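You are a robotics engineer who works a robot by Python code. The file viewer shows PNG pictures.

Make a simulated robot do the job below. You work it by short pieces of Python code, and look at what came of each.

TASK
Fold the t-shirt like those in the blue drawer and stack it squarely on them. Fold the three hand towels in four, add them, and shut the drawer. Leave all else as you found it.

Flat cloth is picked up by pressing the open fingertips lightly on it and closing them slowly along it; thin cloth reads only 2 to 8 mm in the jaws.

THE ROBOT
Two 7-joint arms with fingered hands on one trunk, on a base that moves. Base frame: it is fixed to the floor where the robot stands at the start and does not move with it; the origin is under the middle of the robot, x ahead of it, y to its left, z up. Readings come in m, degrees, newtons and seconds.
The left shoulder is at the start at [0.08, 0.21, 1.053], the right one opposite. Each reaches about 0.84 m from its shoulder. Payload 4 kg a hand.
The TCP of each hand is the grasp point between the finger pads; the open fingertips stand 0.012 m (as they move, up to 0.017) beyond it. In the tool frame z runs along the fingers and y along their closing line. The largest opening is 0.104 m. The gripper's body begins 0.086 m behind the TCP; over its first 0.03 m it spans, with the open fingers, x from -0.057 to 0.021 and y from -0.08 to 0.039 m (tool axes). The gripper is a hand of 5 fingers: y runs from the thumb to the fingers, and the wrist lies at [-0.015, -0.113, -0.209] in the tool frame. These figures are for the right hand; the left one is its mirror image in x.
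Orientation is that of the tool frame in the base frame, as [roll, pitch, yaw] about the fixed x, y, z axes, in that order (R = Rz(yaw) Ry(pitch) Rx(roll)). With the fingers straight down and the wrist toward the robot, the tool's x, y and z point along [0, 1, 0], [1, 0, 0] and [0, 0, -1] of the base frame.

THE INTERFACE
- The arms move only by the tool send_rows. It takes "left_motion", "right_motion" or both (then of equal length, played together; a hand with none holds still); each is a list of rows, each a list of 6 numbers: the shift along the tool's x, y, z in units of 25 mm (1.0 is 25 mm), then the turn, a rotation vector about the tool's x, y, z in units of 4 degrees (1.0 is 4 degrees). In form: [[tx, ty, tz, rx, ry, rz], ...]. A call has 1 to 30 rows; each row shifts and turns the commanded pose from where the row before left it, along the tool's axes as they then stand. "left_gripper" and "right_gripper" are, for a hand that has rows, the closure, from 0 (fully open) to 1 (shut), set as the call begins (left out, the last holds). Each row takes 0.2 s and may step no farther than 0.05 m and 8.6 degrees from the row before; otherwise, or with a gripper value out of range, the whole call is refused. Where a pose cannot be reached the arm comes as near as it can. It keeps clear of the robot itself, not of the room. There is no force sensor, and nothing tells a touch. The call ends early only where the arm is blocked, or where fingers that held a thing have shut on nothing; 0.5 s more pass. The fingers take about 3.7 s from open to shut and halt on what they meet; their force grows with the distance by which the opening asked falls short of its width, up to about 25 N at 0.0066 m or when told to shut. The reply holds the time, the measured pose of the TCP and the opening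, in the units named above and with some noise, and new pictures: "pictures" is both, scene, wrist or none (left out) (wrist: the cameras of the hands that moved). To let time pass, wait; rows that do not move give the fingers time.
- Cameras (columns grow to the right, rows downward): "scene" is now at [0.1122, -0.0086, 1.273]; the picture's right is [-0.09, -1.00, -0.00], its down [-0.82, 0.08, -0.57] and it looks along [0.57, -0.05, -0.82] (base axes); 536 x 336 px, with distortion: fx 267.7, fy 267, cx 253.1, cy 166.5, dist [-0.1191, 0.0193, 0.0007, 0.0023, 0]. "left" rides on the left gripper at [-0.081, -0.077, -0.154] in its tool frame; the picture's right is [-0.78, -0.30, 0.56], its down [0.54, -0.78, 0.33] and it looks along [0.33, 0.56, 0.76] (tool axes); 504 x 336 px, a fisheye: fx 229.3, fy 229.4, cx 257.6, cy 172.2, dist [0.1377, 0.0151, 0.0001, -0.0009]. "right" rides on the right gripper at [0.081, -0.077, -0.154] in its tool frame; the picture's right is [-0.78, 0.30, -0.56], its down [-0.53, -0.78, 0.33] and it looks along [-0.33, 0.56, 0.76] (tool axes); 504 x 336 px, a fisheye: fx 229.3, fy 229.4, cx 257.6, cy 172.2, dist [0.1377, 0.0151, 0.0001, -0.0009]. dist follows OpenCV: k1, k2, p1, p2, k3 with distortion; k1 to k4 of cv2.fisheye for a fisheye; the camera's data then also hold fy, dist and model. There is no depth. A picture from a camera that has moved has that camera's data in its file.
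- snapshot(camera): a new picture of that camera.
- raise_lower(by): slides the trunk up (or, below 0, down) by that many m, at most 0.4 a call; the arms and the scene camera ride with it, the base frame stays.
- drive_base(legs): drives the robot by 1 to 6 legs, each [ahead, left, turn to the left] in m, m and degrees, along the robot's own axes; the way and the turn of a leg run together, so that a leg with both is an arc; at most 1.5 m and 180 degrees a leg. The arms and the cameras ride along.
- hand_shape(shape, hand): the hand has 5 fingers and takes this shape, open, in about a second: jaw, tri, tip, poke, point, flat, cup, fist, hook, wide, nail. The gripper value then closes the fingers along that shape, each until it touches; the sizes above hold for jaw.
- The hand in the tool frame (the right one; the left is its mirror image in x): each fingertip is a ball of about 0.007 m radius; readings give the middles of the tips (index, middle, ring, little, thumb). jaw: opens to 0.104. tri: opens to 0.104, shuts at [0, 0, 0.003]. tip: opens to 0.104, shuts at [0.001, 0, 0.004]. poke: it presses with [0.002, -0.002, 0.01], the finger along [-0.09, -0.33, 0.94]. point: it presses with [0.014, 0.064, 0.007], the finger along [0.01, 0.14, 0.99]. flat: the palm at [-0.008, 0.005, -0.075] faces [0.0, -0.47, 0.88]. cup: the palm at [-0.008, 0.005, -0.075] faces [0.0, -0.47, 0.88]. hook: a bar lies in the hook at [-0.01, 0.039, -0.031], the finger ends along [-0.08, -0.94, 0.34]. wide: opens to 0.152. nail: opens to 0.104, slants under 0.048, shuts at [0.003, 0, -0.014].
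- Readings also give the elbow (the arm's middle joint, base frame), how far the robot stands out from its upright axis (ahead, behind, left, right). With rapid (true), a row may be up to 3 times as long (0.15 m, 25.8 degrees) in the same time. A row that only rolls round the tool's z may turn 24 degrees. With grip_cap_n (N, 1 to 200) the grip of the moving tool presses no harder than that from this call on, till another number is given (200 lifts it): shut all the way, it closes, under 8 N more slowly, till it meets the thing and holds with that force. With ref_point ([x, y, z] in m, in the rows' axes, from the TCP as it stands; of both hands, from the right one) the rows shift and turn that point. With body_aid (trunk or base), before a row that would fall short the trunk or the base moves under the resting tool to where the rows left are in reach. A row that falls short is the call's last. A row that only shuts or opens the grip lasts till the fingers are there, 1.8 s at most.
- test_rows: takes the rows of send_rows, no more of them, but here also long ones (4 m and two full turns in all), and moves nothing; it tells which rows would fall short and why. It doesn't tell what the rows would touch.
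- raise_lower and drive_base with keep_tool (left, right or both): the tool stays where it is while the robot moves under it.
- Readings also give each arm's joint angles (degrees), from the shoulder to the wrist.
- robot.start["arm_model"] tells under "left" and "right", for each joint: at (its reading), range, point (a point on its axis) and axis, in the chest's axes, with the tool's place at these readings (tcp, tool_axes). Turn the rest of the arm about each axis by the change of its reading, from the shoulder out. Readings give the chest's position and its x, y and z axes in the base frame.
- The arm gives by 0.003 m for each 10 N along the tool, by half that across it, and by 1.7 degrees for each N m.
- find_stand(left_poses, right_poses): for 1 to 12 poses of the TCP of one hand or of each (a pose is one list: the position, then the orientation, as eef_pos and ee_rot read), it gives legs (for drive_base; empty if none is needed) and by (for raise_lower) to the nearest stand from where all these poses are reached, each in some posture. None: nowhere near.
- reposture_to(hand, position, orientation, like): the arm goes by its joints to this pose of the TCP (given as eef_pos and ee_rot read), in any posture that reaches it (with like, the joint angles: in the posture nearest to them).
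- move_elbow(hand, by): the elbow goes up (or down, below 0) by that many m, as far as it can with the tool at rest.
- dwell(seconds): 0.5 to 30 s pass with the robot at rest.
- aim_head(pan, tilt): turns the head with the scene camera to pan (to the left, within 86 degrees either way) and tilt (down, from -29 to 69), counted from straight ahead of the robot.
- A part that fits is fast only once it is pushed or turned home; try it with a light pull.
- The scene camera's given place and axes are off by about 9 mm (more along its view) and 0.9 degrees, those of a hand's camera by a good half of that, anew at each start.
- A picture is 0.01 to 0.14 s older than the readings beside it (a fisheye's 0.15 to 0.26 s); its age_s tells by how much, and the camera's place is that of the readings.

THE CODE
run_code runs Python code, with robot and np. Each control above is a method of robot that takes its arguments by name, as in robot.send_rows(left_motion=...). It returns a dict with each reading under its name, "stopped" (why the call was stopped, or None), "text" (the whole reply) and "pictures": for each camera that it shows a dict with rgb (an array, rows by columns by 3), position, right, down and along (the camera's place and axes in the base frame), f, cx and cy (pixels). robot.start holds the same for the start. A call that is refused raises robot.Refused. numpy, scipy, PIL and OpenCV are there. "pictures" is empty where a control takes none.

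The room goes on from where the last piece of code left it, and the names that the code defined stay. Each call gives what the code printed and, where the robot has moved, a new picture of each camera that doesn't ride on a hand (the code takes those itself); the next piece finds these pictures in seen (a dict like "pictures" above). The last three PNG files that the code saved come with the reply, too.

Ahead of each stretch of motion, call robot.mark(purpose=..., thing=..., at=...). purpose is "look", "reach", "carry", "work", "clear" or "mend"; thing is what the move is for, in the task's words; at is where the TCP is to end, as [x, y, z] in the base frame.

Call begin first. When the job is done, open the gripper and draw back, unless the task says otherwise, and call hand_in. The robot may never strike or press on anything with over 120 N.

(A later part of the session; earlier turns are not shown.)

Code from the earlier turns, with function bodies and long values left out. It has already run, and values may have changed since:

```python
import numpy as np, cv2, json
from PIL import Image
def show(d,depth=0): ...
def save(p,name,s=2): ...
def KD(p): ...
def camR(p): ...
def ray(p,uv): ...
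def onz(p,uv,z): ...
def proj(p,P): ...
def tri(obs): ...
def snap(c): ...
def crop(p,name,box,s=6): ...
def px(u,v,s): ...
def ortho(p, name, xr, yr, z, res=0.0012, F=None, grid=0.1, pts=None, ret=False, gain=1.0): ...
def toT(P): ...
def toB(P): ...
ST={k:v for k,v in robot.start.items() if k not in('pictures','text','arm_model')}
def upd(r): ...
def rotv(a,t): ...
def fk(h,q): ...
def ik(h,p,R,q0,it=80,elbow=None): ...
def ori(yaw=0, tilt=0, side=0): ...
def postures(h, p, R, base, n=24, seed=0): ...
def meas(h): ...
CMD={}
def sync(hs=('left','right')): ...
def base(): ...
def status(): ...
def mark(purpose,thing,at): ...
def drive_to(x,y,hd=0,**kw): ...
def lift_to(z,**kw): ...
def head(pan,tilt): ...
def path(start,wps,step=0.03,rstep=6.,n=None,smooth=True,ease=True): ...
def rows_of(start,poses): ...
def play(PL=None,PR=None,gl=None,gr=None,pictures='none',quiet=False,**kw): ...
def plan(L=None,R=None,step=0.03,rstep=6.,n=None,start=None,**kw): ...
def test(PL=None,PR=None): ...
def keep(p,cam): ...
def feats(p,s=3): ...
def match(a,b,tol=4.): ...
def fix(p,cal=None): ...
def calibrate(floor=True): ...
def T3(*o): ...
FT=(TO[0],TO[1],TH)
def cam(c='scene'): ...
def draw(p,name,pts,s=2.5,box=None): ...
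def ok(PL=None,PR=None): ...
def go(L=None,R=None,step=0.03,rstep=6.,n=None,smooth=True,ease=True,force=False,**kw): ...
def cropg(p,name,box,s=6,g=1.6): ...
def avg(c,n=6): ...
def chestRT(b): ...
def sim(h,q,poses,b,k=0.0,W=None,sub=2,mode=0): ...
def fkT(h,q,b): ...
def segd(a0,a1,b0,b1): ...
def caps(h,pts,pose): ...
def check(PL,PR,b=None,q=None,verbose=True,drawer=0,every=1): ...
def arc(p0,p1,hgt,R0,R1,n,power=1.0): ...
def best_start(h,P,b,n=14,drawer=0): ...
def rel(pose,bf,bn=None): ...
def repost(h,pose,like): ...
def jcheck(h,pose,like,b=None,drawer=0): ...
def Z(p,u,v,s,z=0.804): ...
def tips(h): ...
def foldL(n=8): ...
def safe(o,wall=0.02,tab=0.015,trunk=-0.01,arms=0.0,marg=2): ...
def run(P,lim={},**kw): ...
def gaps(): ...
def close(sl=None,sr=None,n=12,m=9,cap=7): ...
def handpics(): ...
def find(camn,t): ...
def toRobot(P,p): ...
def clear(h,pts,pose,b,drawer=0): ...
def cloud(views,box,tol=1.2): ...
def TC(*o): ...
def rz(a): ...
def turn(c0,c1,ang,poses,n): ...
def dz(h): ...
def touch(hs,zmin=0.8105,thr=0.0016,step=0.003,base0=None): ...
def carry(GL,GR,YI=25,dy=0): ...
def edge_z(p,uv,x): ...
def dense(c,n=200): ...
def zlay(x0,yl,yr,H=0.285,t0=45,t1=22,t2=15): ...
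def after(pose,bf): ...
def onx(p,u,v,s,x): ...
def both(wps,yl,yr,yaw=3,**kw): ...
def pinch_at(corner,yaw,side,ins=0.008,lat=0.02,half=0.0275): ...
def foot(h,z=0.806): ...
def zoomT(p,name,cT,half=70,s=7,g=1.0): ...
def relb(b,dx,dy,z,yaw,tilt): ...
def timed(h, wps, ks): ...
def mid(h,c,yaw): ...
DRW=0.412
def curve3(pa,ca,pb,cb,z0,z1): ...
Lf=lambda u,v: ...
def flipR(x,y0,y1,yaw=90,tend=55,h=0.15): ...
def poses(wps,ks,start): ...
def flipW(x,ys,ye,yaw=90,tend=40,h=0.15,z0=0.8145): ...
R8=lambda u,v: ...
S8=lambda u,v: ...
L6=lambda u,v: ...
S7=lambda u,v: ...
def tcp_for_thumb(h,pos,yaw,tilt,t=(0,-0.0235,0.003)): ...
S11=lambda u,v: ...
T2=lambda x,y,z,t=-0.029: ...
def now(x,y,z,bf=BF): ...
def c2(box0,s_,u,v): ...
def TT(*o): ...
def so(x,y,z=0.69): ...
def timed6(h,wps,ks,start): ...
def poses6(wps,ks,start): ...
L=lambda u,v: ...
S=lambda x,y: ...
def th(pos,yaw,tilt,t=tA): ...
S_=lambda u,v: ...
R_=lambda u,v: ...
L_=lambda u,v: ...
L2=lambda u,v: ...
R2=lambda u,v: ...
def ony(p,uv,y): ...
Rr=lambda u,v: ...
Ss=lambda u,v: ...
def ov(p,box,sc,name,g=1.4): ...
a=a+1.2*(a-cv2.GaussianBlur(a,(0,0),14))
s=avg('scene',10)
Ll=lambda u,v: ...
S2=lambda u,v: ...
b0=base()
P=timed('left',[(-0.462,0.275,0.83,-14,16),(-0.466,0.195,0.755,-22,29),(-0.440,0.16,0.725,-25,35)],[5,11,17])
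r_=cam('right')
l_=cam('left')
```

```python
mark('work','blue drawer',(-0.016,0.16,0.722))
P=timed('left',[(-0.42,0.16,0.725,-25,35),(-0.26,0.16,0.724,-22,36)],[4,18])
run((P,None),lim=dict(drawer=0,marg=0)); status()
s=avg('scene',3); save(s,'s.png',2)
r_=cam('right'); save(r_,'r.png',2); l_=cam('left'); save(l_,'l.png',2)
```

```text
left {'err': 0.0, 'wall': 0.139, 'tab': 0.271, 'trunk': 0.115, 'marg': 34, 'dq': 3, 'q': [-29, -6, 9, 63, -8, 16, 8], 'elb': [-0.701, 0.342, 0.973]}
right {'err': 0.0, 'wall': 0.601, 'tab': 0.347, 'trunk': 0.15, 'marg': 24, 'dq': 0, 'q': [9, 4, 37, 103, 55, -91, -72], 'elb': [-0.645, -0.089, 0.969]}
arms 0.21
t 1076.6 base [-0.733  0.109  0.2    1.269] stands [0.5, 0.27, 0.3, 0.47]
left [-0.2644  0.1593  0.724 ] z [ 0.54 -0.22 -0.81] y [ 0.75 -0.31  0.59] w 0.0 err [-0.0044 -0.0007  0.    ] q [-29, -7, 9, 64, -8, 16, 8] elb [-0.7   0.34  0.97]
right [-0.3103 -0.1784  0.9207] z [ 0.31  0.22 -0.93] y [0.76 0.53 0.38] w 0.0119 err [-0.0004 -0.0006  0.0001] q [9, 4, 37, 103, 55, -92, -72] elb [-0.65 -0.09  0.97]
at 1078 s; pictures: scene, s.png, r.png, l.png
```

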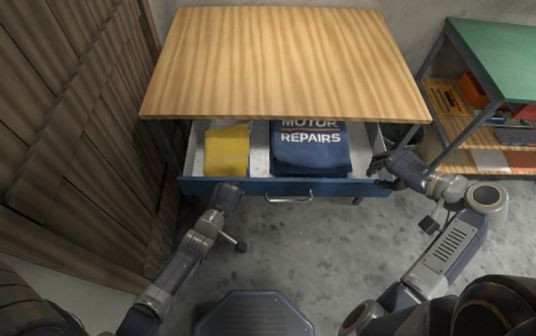

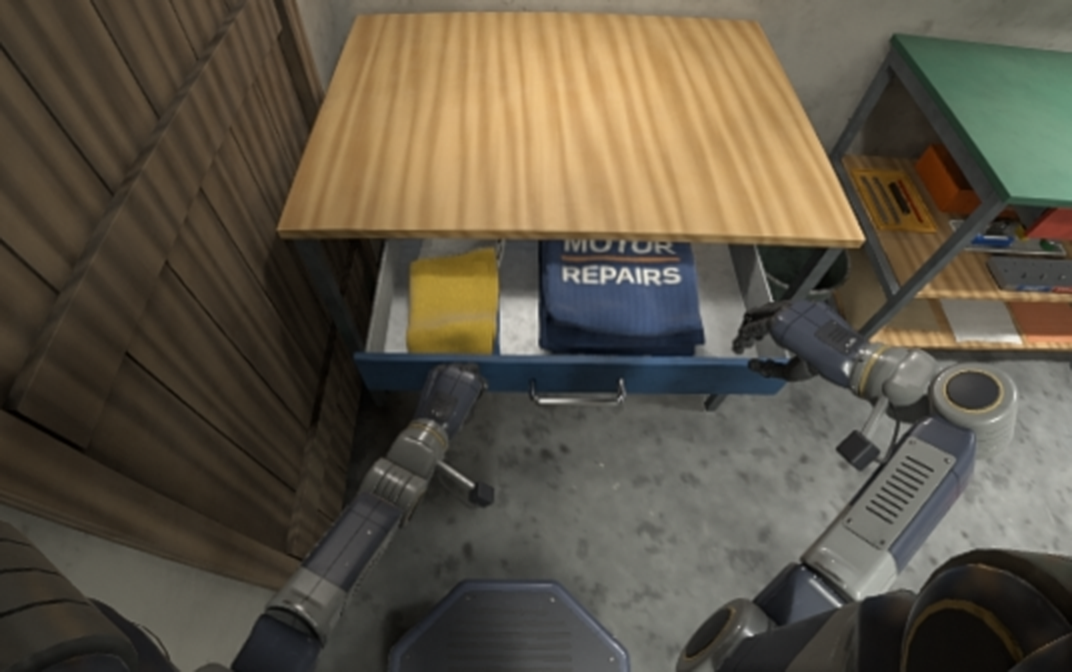

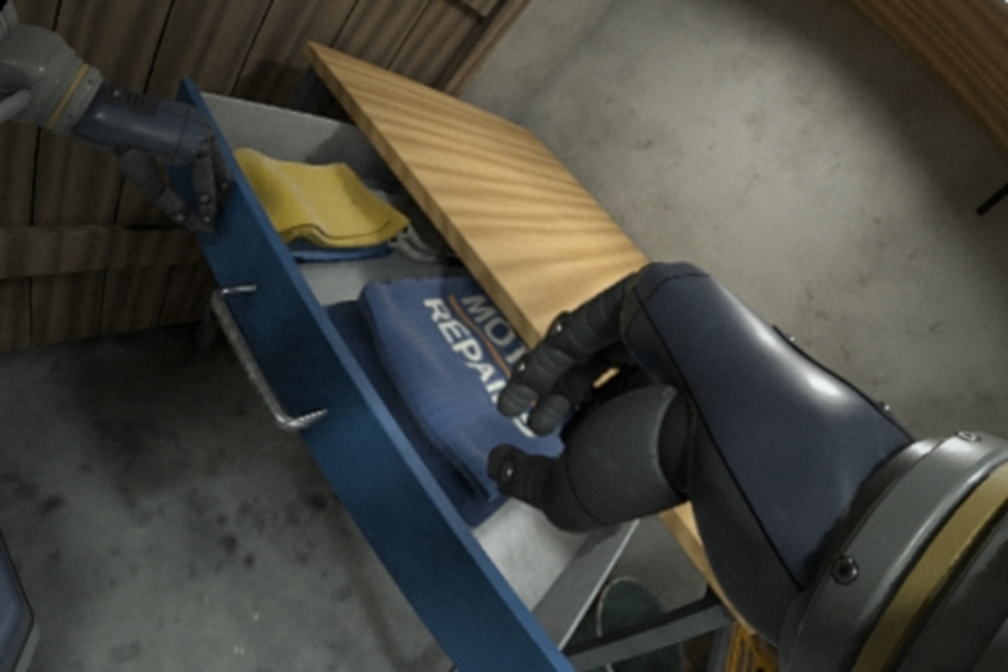

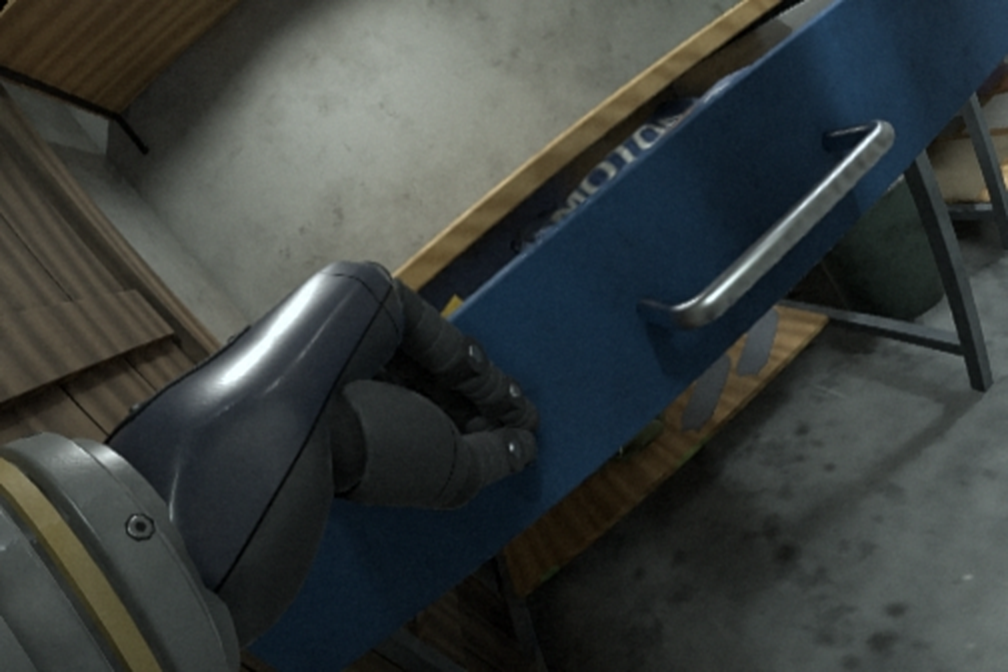

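```python
ortho(s,'o0.png',(-0.35,0.05),(-0.36,0.40),0.77,F=FT,res=0.0008,grid=0.05,gain=1.3)
b=base(); drive_to(b[0]+0.165,b[1],0); status()
s=avg('scene',3)
ortho(s,'o.png',(-0.25,0.08),(-0.36,0.40),0.77,F=FT,res=0.0008,grid=0.05,gain=1.3)
r_=cam('right'); save(r_,'r.png',2)
```

```text
t 1086.4 base [-0.567  0.108  0.     1.269] stands [0.5, 0.27, 0.3, 0.47]
left [-0.0971  0.1585  0.7235] z [ 0.54 -0.22 -0.81] y [ 0.75 -0.31  0.59] w 0.0 err [0. 0. 0.] q [-29, -6, 9, 63, -8, 16, 8] elb [-0.54  0.34  0.97]
right [-0.1452 -0.179   0.9208] z [ 0.31  0.22 -0.93] y [0.76 0.53 0.38] w 0.0119 err [0. 0. 0.] q [9, 4, 37, 103, 55, -92, -72] elb [-0.48 -0.09  0.97]
at 1087 s; pictures: scene, o0.png, o.png, r.png
```

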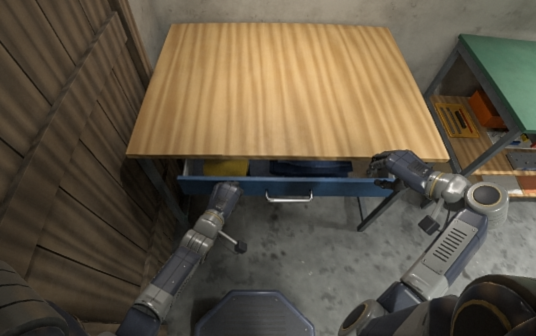

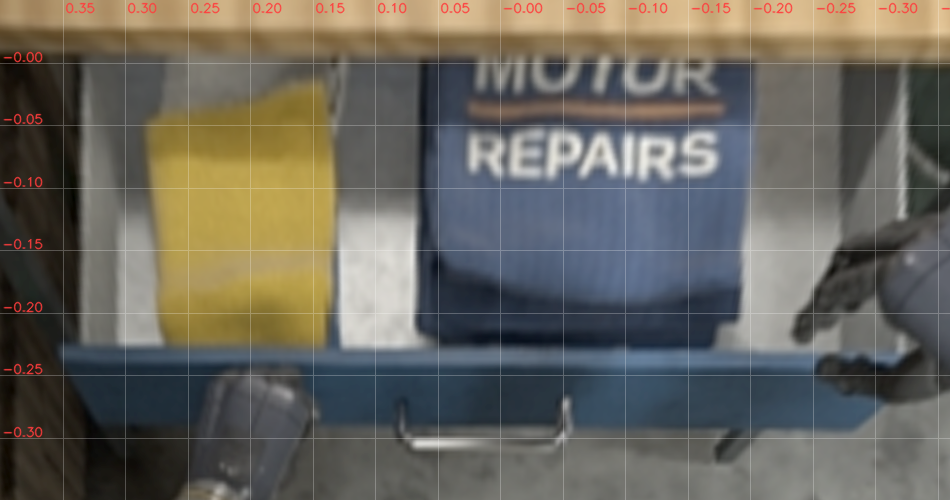

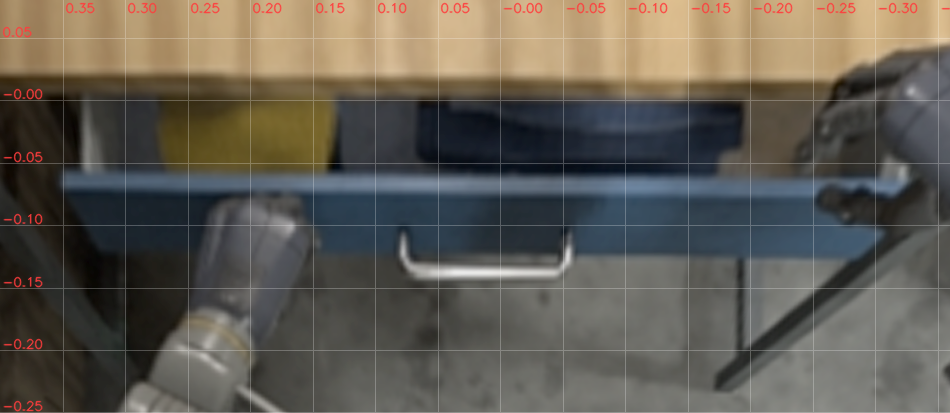

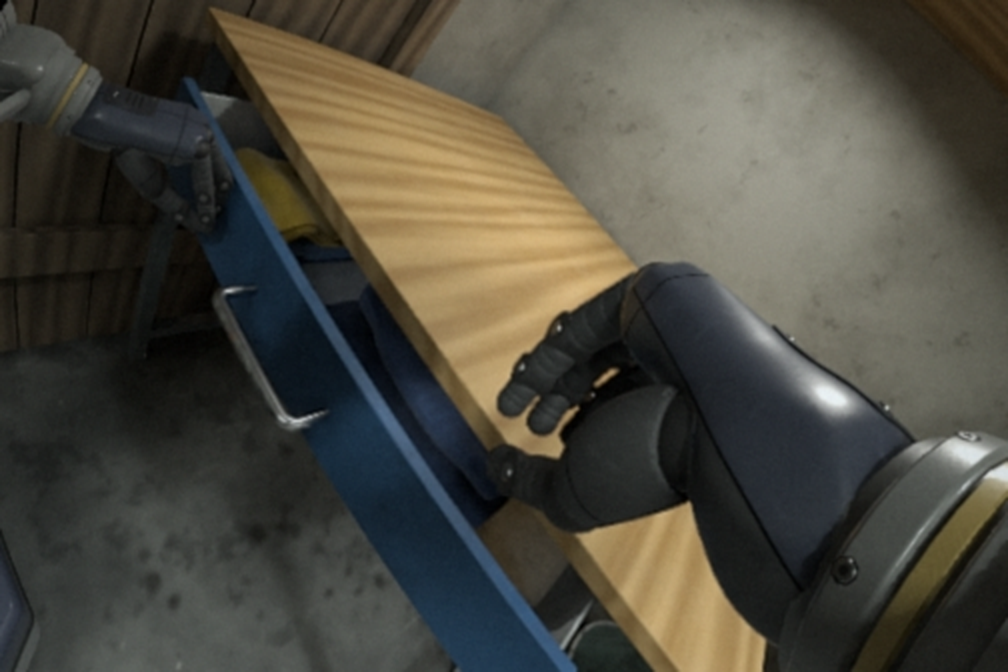

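```python
P=timed('left',[(-0.065,0.16,0.718,-15,41),(-0.030,0.16,0.711,-9,44)],[6,13])
run((P,None),lim=dict(drawer=0,marg=0,tab=-0.02))
print(meas('left')[0].round(4),(meas('left')[0]-CMD['left'][0]).round(4),np.round(ST['left_joint angles']))
s=avg('scene',3)
ortho(s,'o.png',(-0.20,0.08),(-0.36,0.40),0.77,F=FT,res=0.0008,grid=0.05,gain=1.3)
r_=avg('right',3); cropg(r_,'r.png',(40,0,300,260),4,1.6); l_=cam('left'); cropg(l_,'l.png',(0,0,504,336),2,1.6)
```

```text
left {'err': 0.0, 'wall': 0.174, 'tab': 0.055, 'trunk': 0.147, 'marg': 37, 'dq': 5, 'q': [-26, 9, 2, 39, 26, 36, -19], 'elb': [-0.466, 0.307, 0.97]}
right {'err': 0.0, 'wall': 0.602, 'tab': 0.216, 'trunk': 0.15, 'marg': 24, 'dq': 0, 'q': [9, 4, 37, 103, 55, -91, -72], 'elb': [-0.48, -0.09, 0.969]}
arms 0.272
[-0.0347  0.1599  0.7116] [-0.0047 -0.0001  0.0006] [-26.   8.   2.  40.  26.  36. -20.]
at 1094 s; pictures: scene, o.png, r.png, l.png
```

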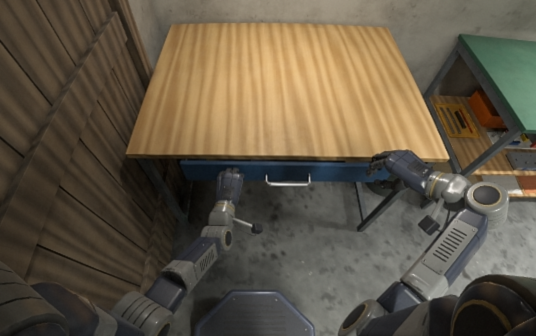

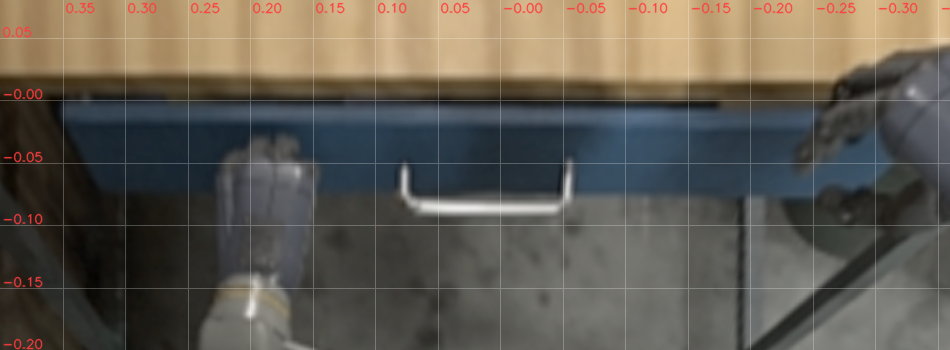

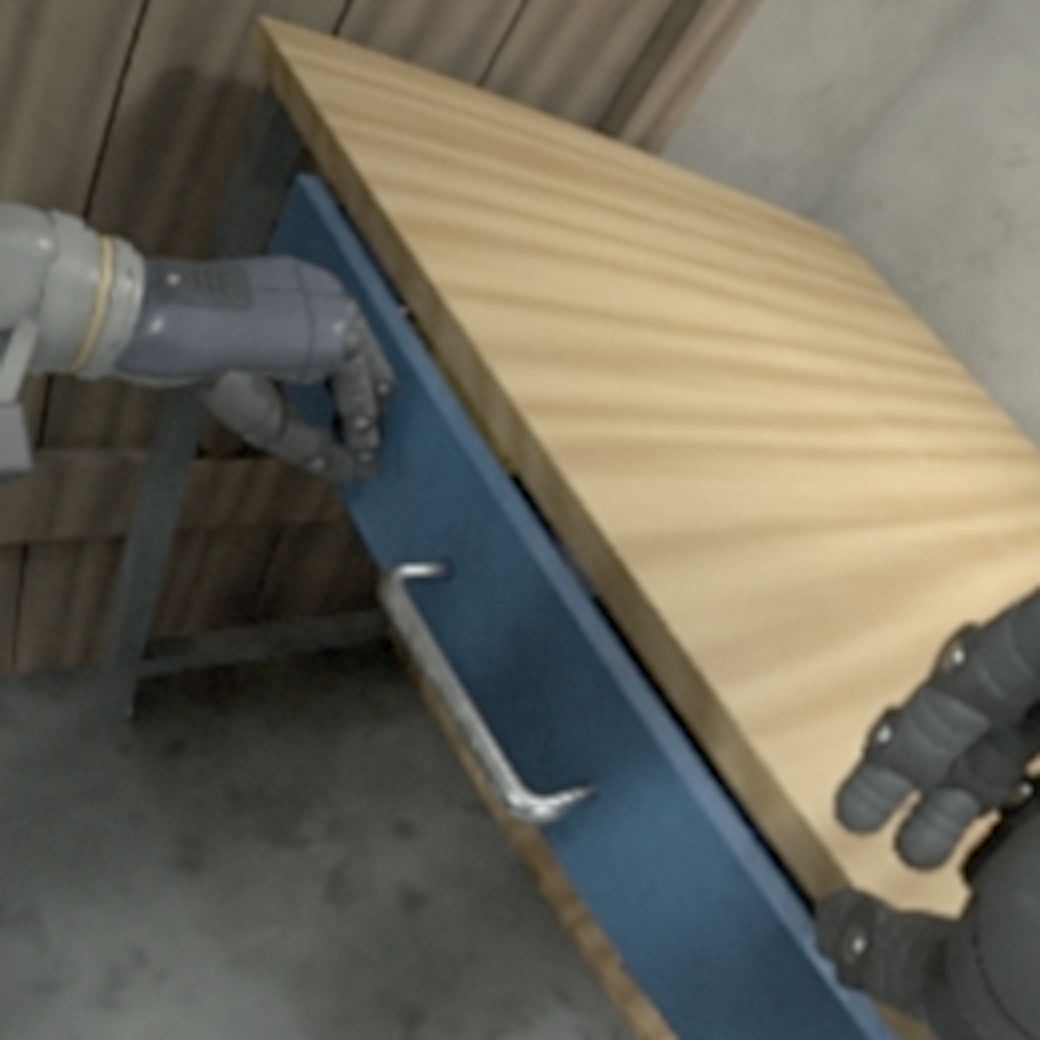

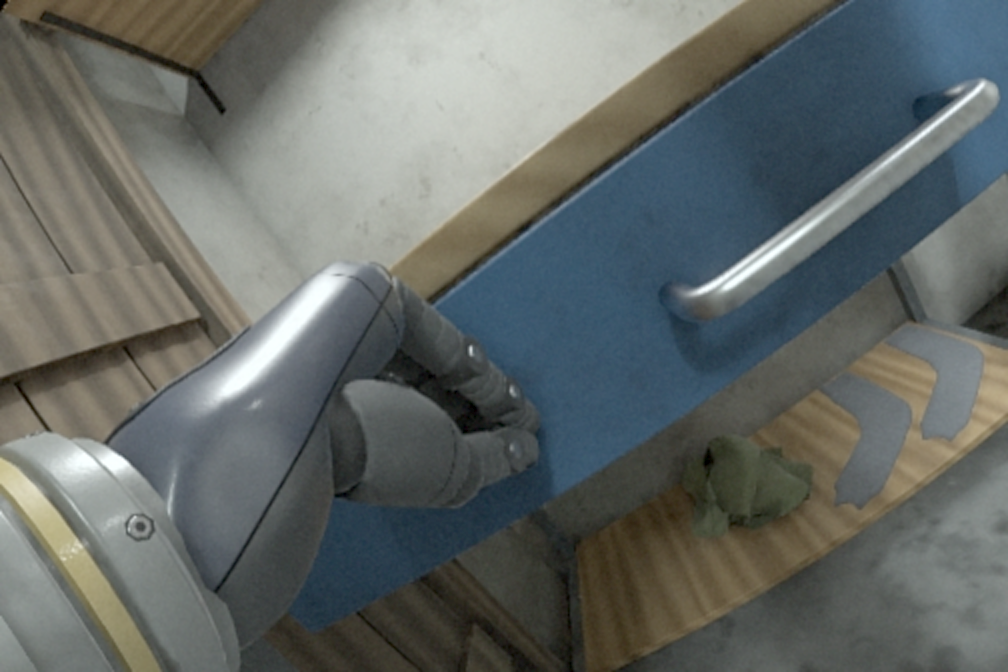

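```python
p,R=CMD['left']
play([(p+[d,0,0],R) for d in(0.004,0.009,0.014,0.018,0.020)],None)
print(CMD['left'][0][0].round(4),meas('left')[0].round(4),(meas('left')[0]-CMD['left'][0]).round(4))
for i in range(6):
    p,R=CMD['left']; x0=meas('left')[0][0]
    r=play([(p+[0.004,0,0],R)],None); e=(meas('left')[0]-CMD['left'][0]); 
    print(CMD['left'][0][0].round(4),meas('left')[0].round(4),e.round(4),'adv',round(meas('left')[0][0]-x0,4))
    if r['bad'] or e[0]<-0.0075: break
s=avg('scene',3)
ortho(s,'o.png',(-0.20,0.08),(-0.36,0.40),0.77,F=FT,res=0.0008,grid=0.05,gain=1.3)
r_=avg('right',3); cropg(r_,'r.png',(40,0,300,260),4,1.6); l_=cam('left'); cropg(l_,'l.png',(0,0,504,336),2,1.6)
```

```text
-0.01 [-0.0148  0.1596  0.7105] [-0.0048 -0.0004 -0.0005]
-0.006 [-0.0115  0.1596  0.7106] [-0.0055 -0.0004 -0.0004] adv 0.0033
-0.002 [-0.0071  0.1596  0.7104] [-0.0051 -0.0004 -0.0006] adv 0.0044
0.002 [-0.0042  0.1596  0.7108] [-0.0062 -0.0004 -0.0002] adv 0.0029
0.006 [-0.0031  0.1594  0.7111] [-0.0091 -0.0006  0.0001] adv 0.0011
at 1099 s; pictures: scene, o.png, r.png, l.png
```

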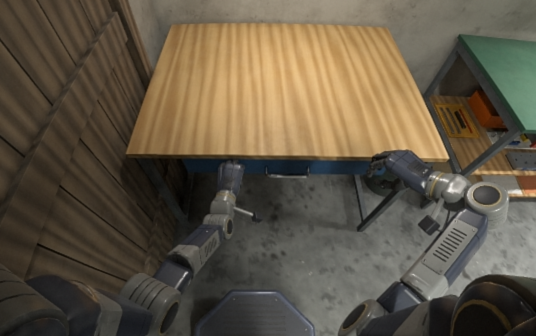

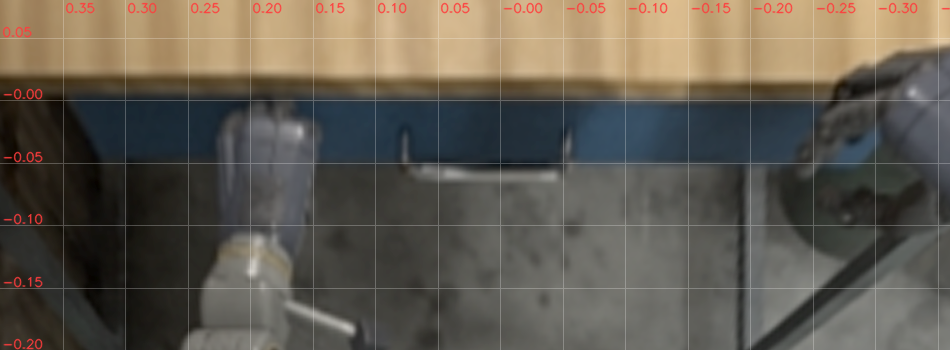

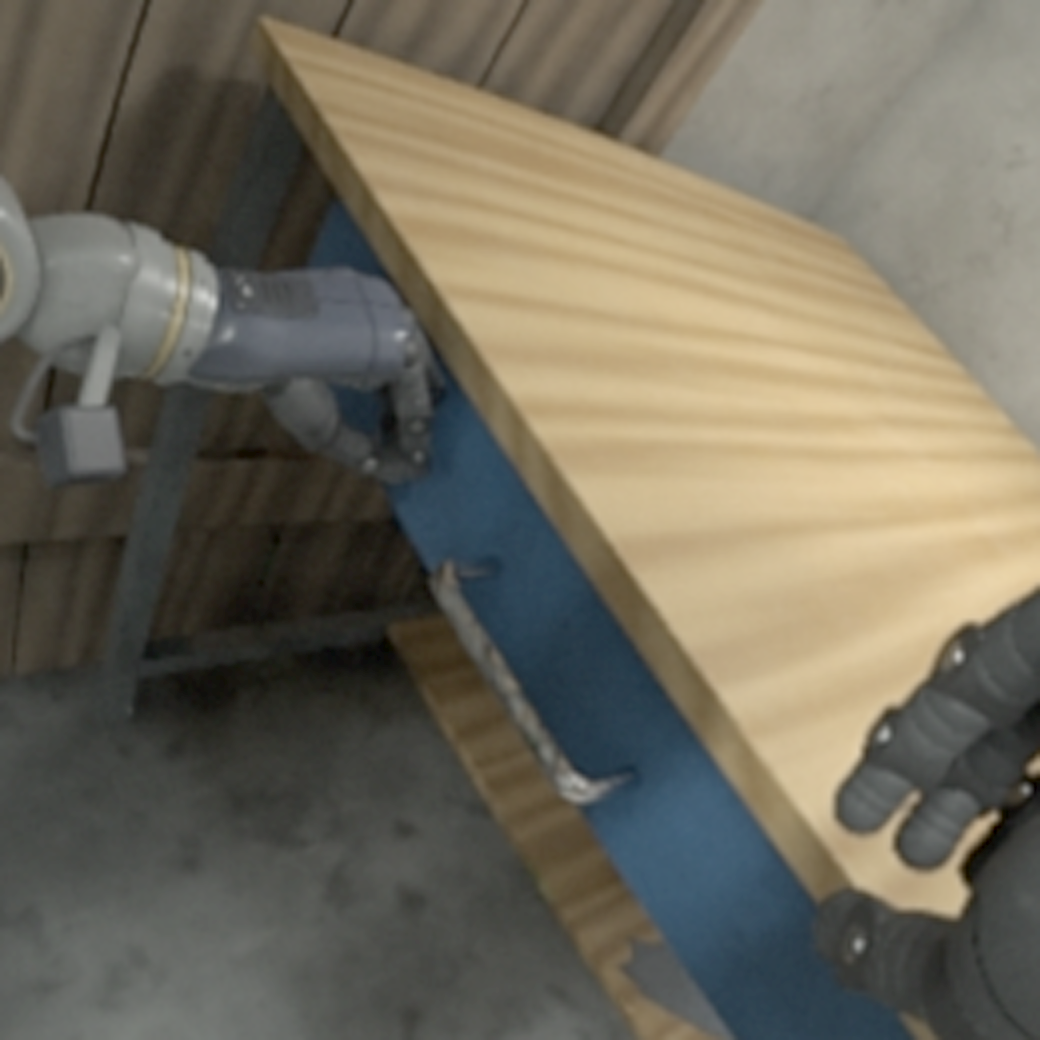

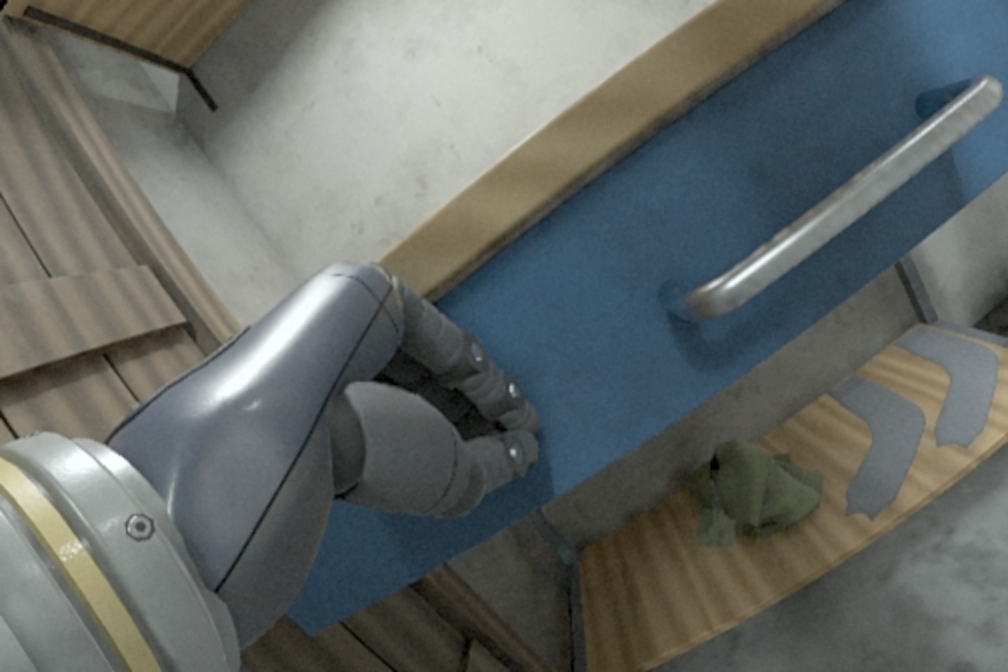

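```python
mark('clear','blue drawer',(-0.20,0.19,0.75))
P=timed('left',[(-0.05,0.16,0.713,-9,44),(-0.20,0.19,0.75,-16,44)],[4,12])
o=check(P,None)
play(P[:3],None)
PR=[CMD['right']]*len(P[3:])
r=play(P[3:],PR,gl=0,gr=0,grip_cap_n=200); status()
s=avg('scene',4); save(s,'s.png',2)
r_=avg('right',4); cropg(r_,'r.png',(40,0,300,260),4,1.6); l_=avg('left',4); cropg(l_,'l.png',(0,0,504,336),2,1.6)
```

```text
left {'err': 0.0, 'wall': 0.11, 'tab': 0.032, 'trunk': 0.149, 'marg': 31, 'dq': 4, 'q': [-35, -25, 0, 73, 32, 37, -24], 'elb': [-0.609, 0.402, 1.006]}
right {'err': 0.0, 'wall': 0.602, 'tab': 0.216, 'trunk': 0.15, 'marg': 24, 'dq': 0, 'q': [9, 4, 37, 103, 55, -91, -72], 'elb': [-0.48, -0.09, 0.969]}
arms 0.23
t 1103.4 base [-0.568  0.108  0.     1.269] stands [0.5, 0.27, 0.36, 0.47]
left [-0.1995  0.1904  0.7496] z [ 0.67 -0.19 -0.72] y [ 0.69 -0.2   0.69] w 0.0961 err [ 0.0005  0.0004 -0.0004] q [-35, -25, 0, 74, 32, 37, -23] elb [-0.61  0.4   1.01]
right [-0.145  -0.1779  0.9208] z [ 0.31  0.21 -0.93] y [0.76 0.53 0.37] w 0.1015 err [0.0002 0.0011 0.    ] q [8, 4, 37, 103, 55, -92, -72] elb [-0.48 -0.09  0.97]
at 1106 s; pictures: scene, s.png, r.png, l.png
```

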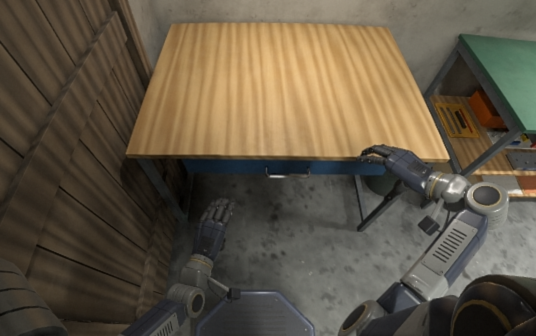

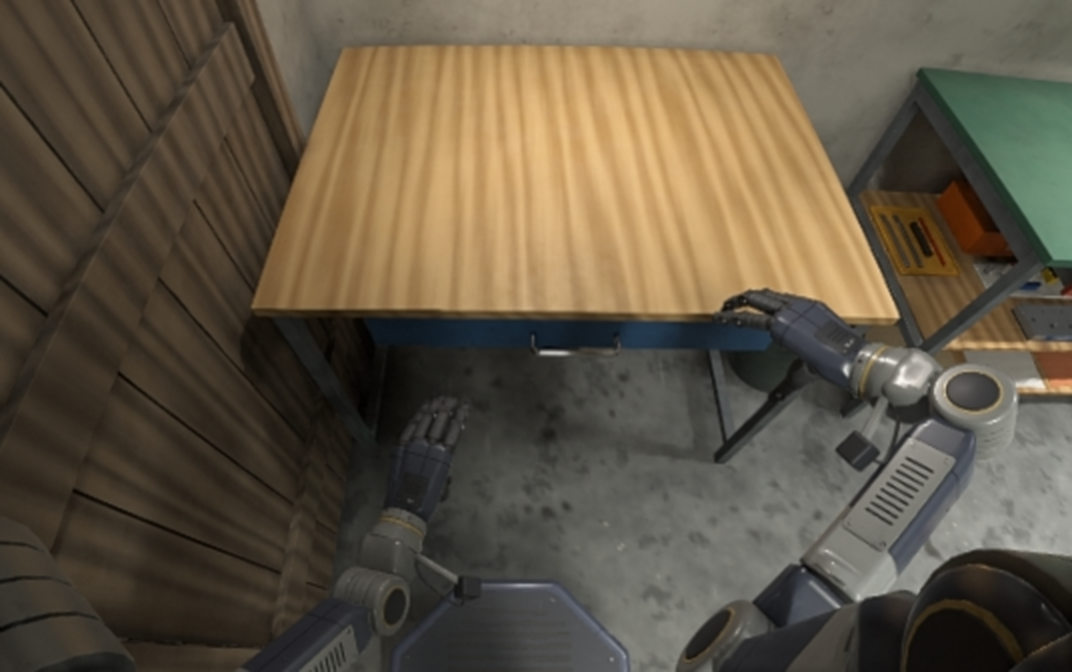

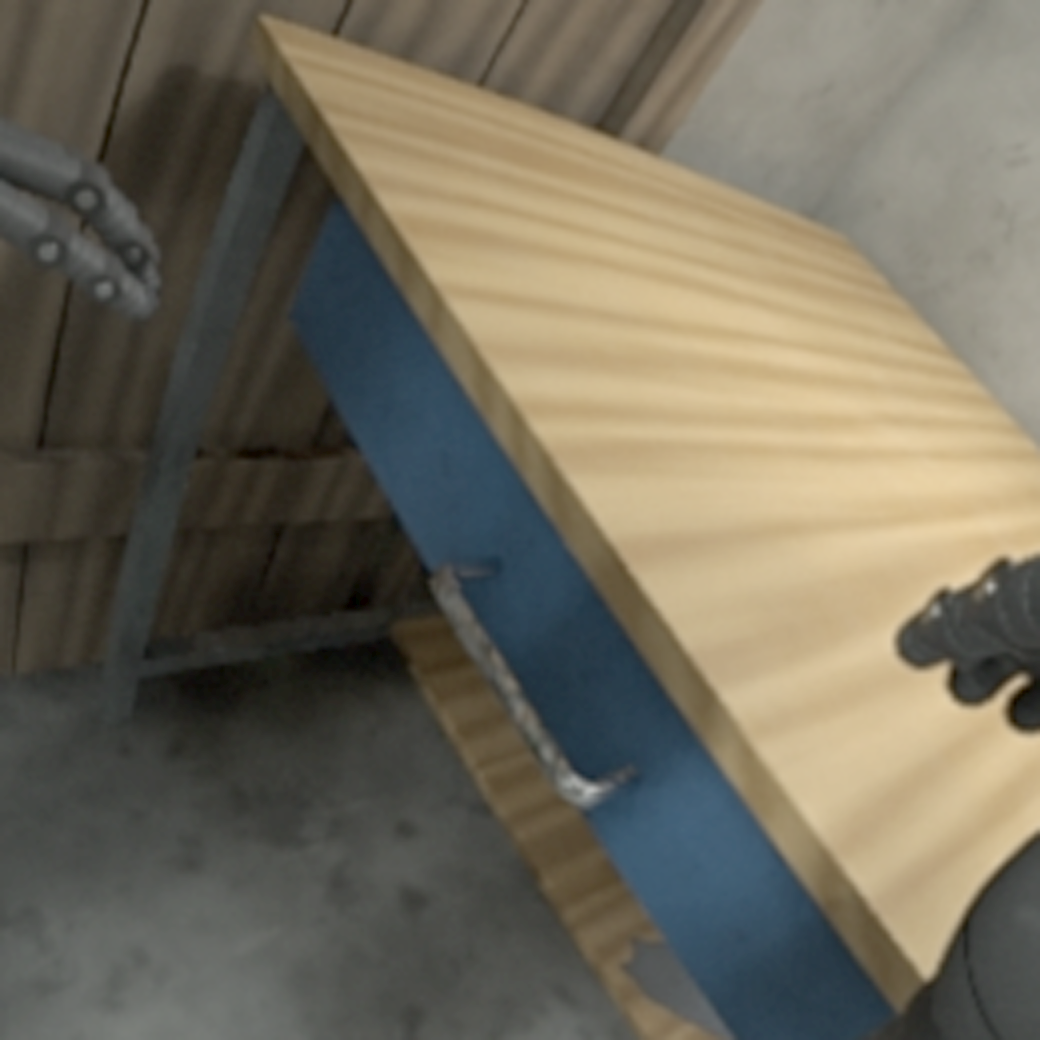

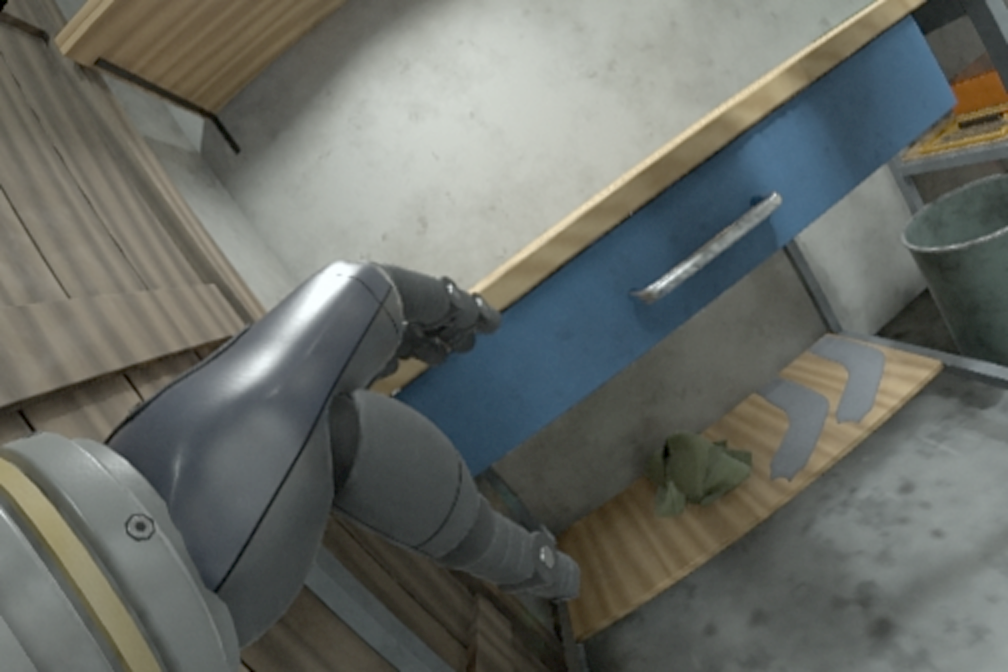

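```python
Rr=lambda u,v:(r_,c2((40,0),4,u,v)); Ll=lambda u,v:(l_,px(u,v,2)); S2=lambda u,v:(s,px(u,v,2))
print('bar left end',TT(Rr(443,578),Ll(650,296)),TT(Rr(443,578),Ll(650,296),S2(538,351)))
print('bar right end',TT(Rr(580,790),Ll(776,199)),TT(Rr(580,790),Ll(776,199),S2(617,351)))
print('face bottom left',TT(Rr(292,316),S2(379,346)))
print('table corner left',TT(Rr(260,17),S2(252,308)))
print('edge',Z(s,576,312,2,0.802))
```

```text
bar left end (array([-0.027,  0.072,  0.717]), array([[-0.1,  0.4],
       [-0.5, -0.1]])) (array([-0.027,  0.069,  0.718]), array([[ 0.7,  0.9],
       [ 0.4, -1.5],
       [-1.2,  0.3]]))
bar right end (array([-0.028, -0.063,  0.718]), array([[-0.4,  0.9],
       [-1.1, -0.2]])) (array([-0.027, -0.063,  0.718]), array([[ 0.3,  0.9],
       [-1.2, -0.3],
       [-0.2,  0.4]]))
face bottom left (array([0.005, 0.34 , 0.68 ]), array([[-0.3,  0. ],
       [ 0. , -0.2]]))
table corner left (array([-0.001,  0.518,  0.804]), array([[ 0.3, -0. ],
       [-0.1,  0.3]]))
edge [-0.0049  0.0111  0.802 ]
at 1106 s; pictures: none, as the robot has not moved
```

Request:
hand_in()

```text
Handed in.
```

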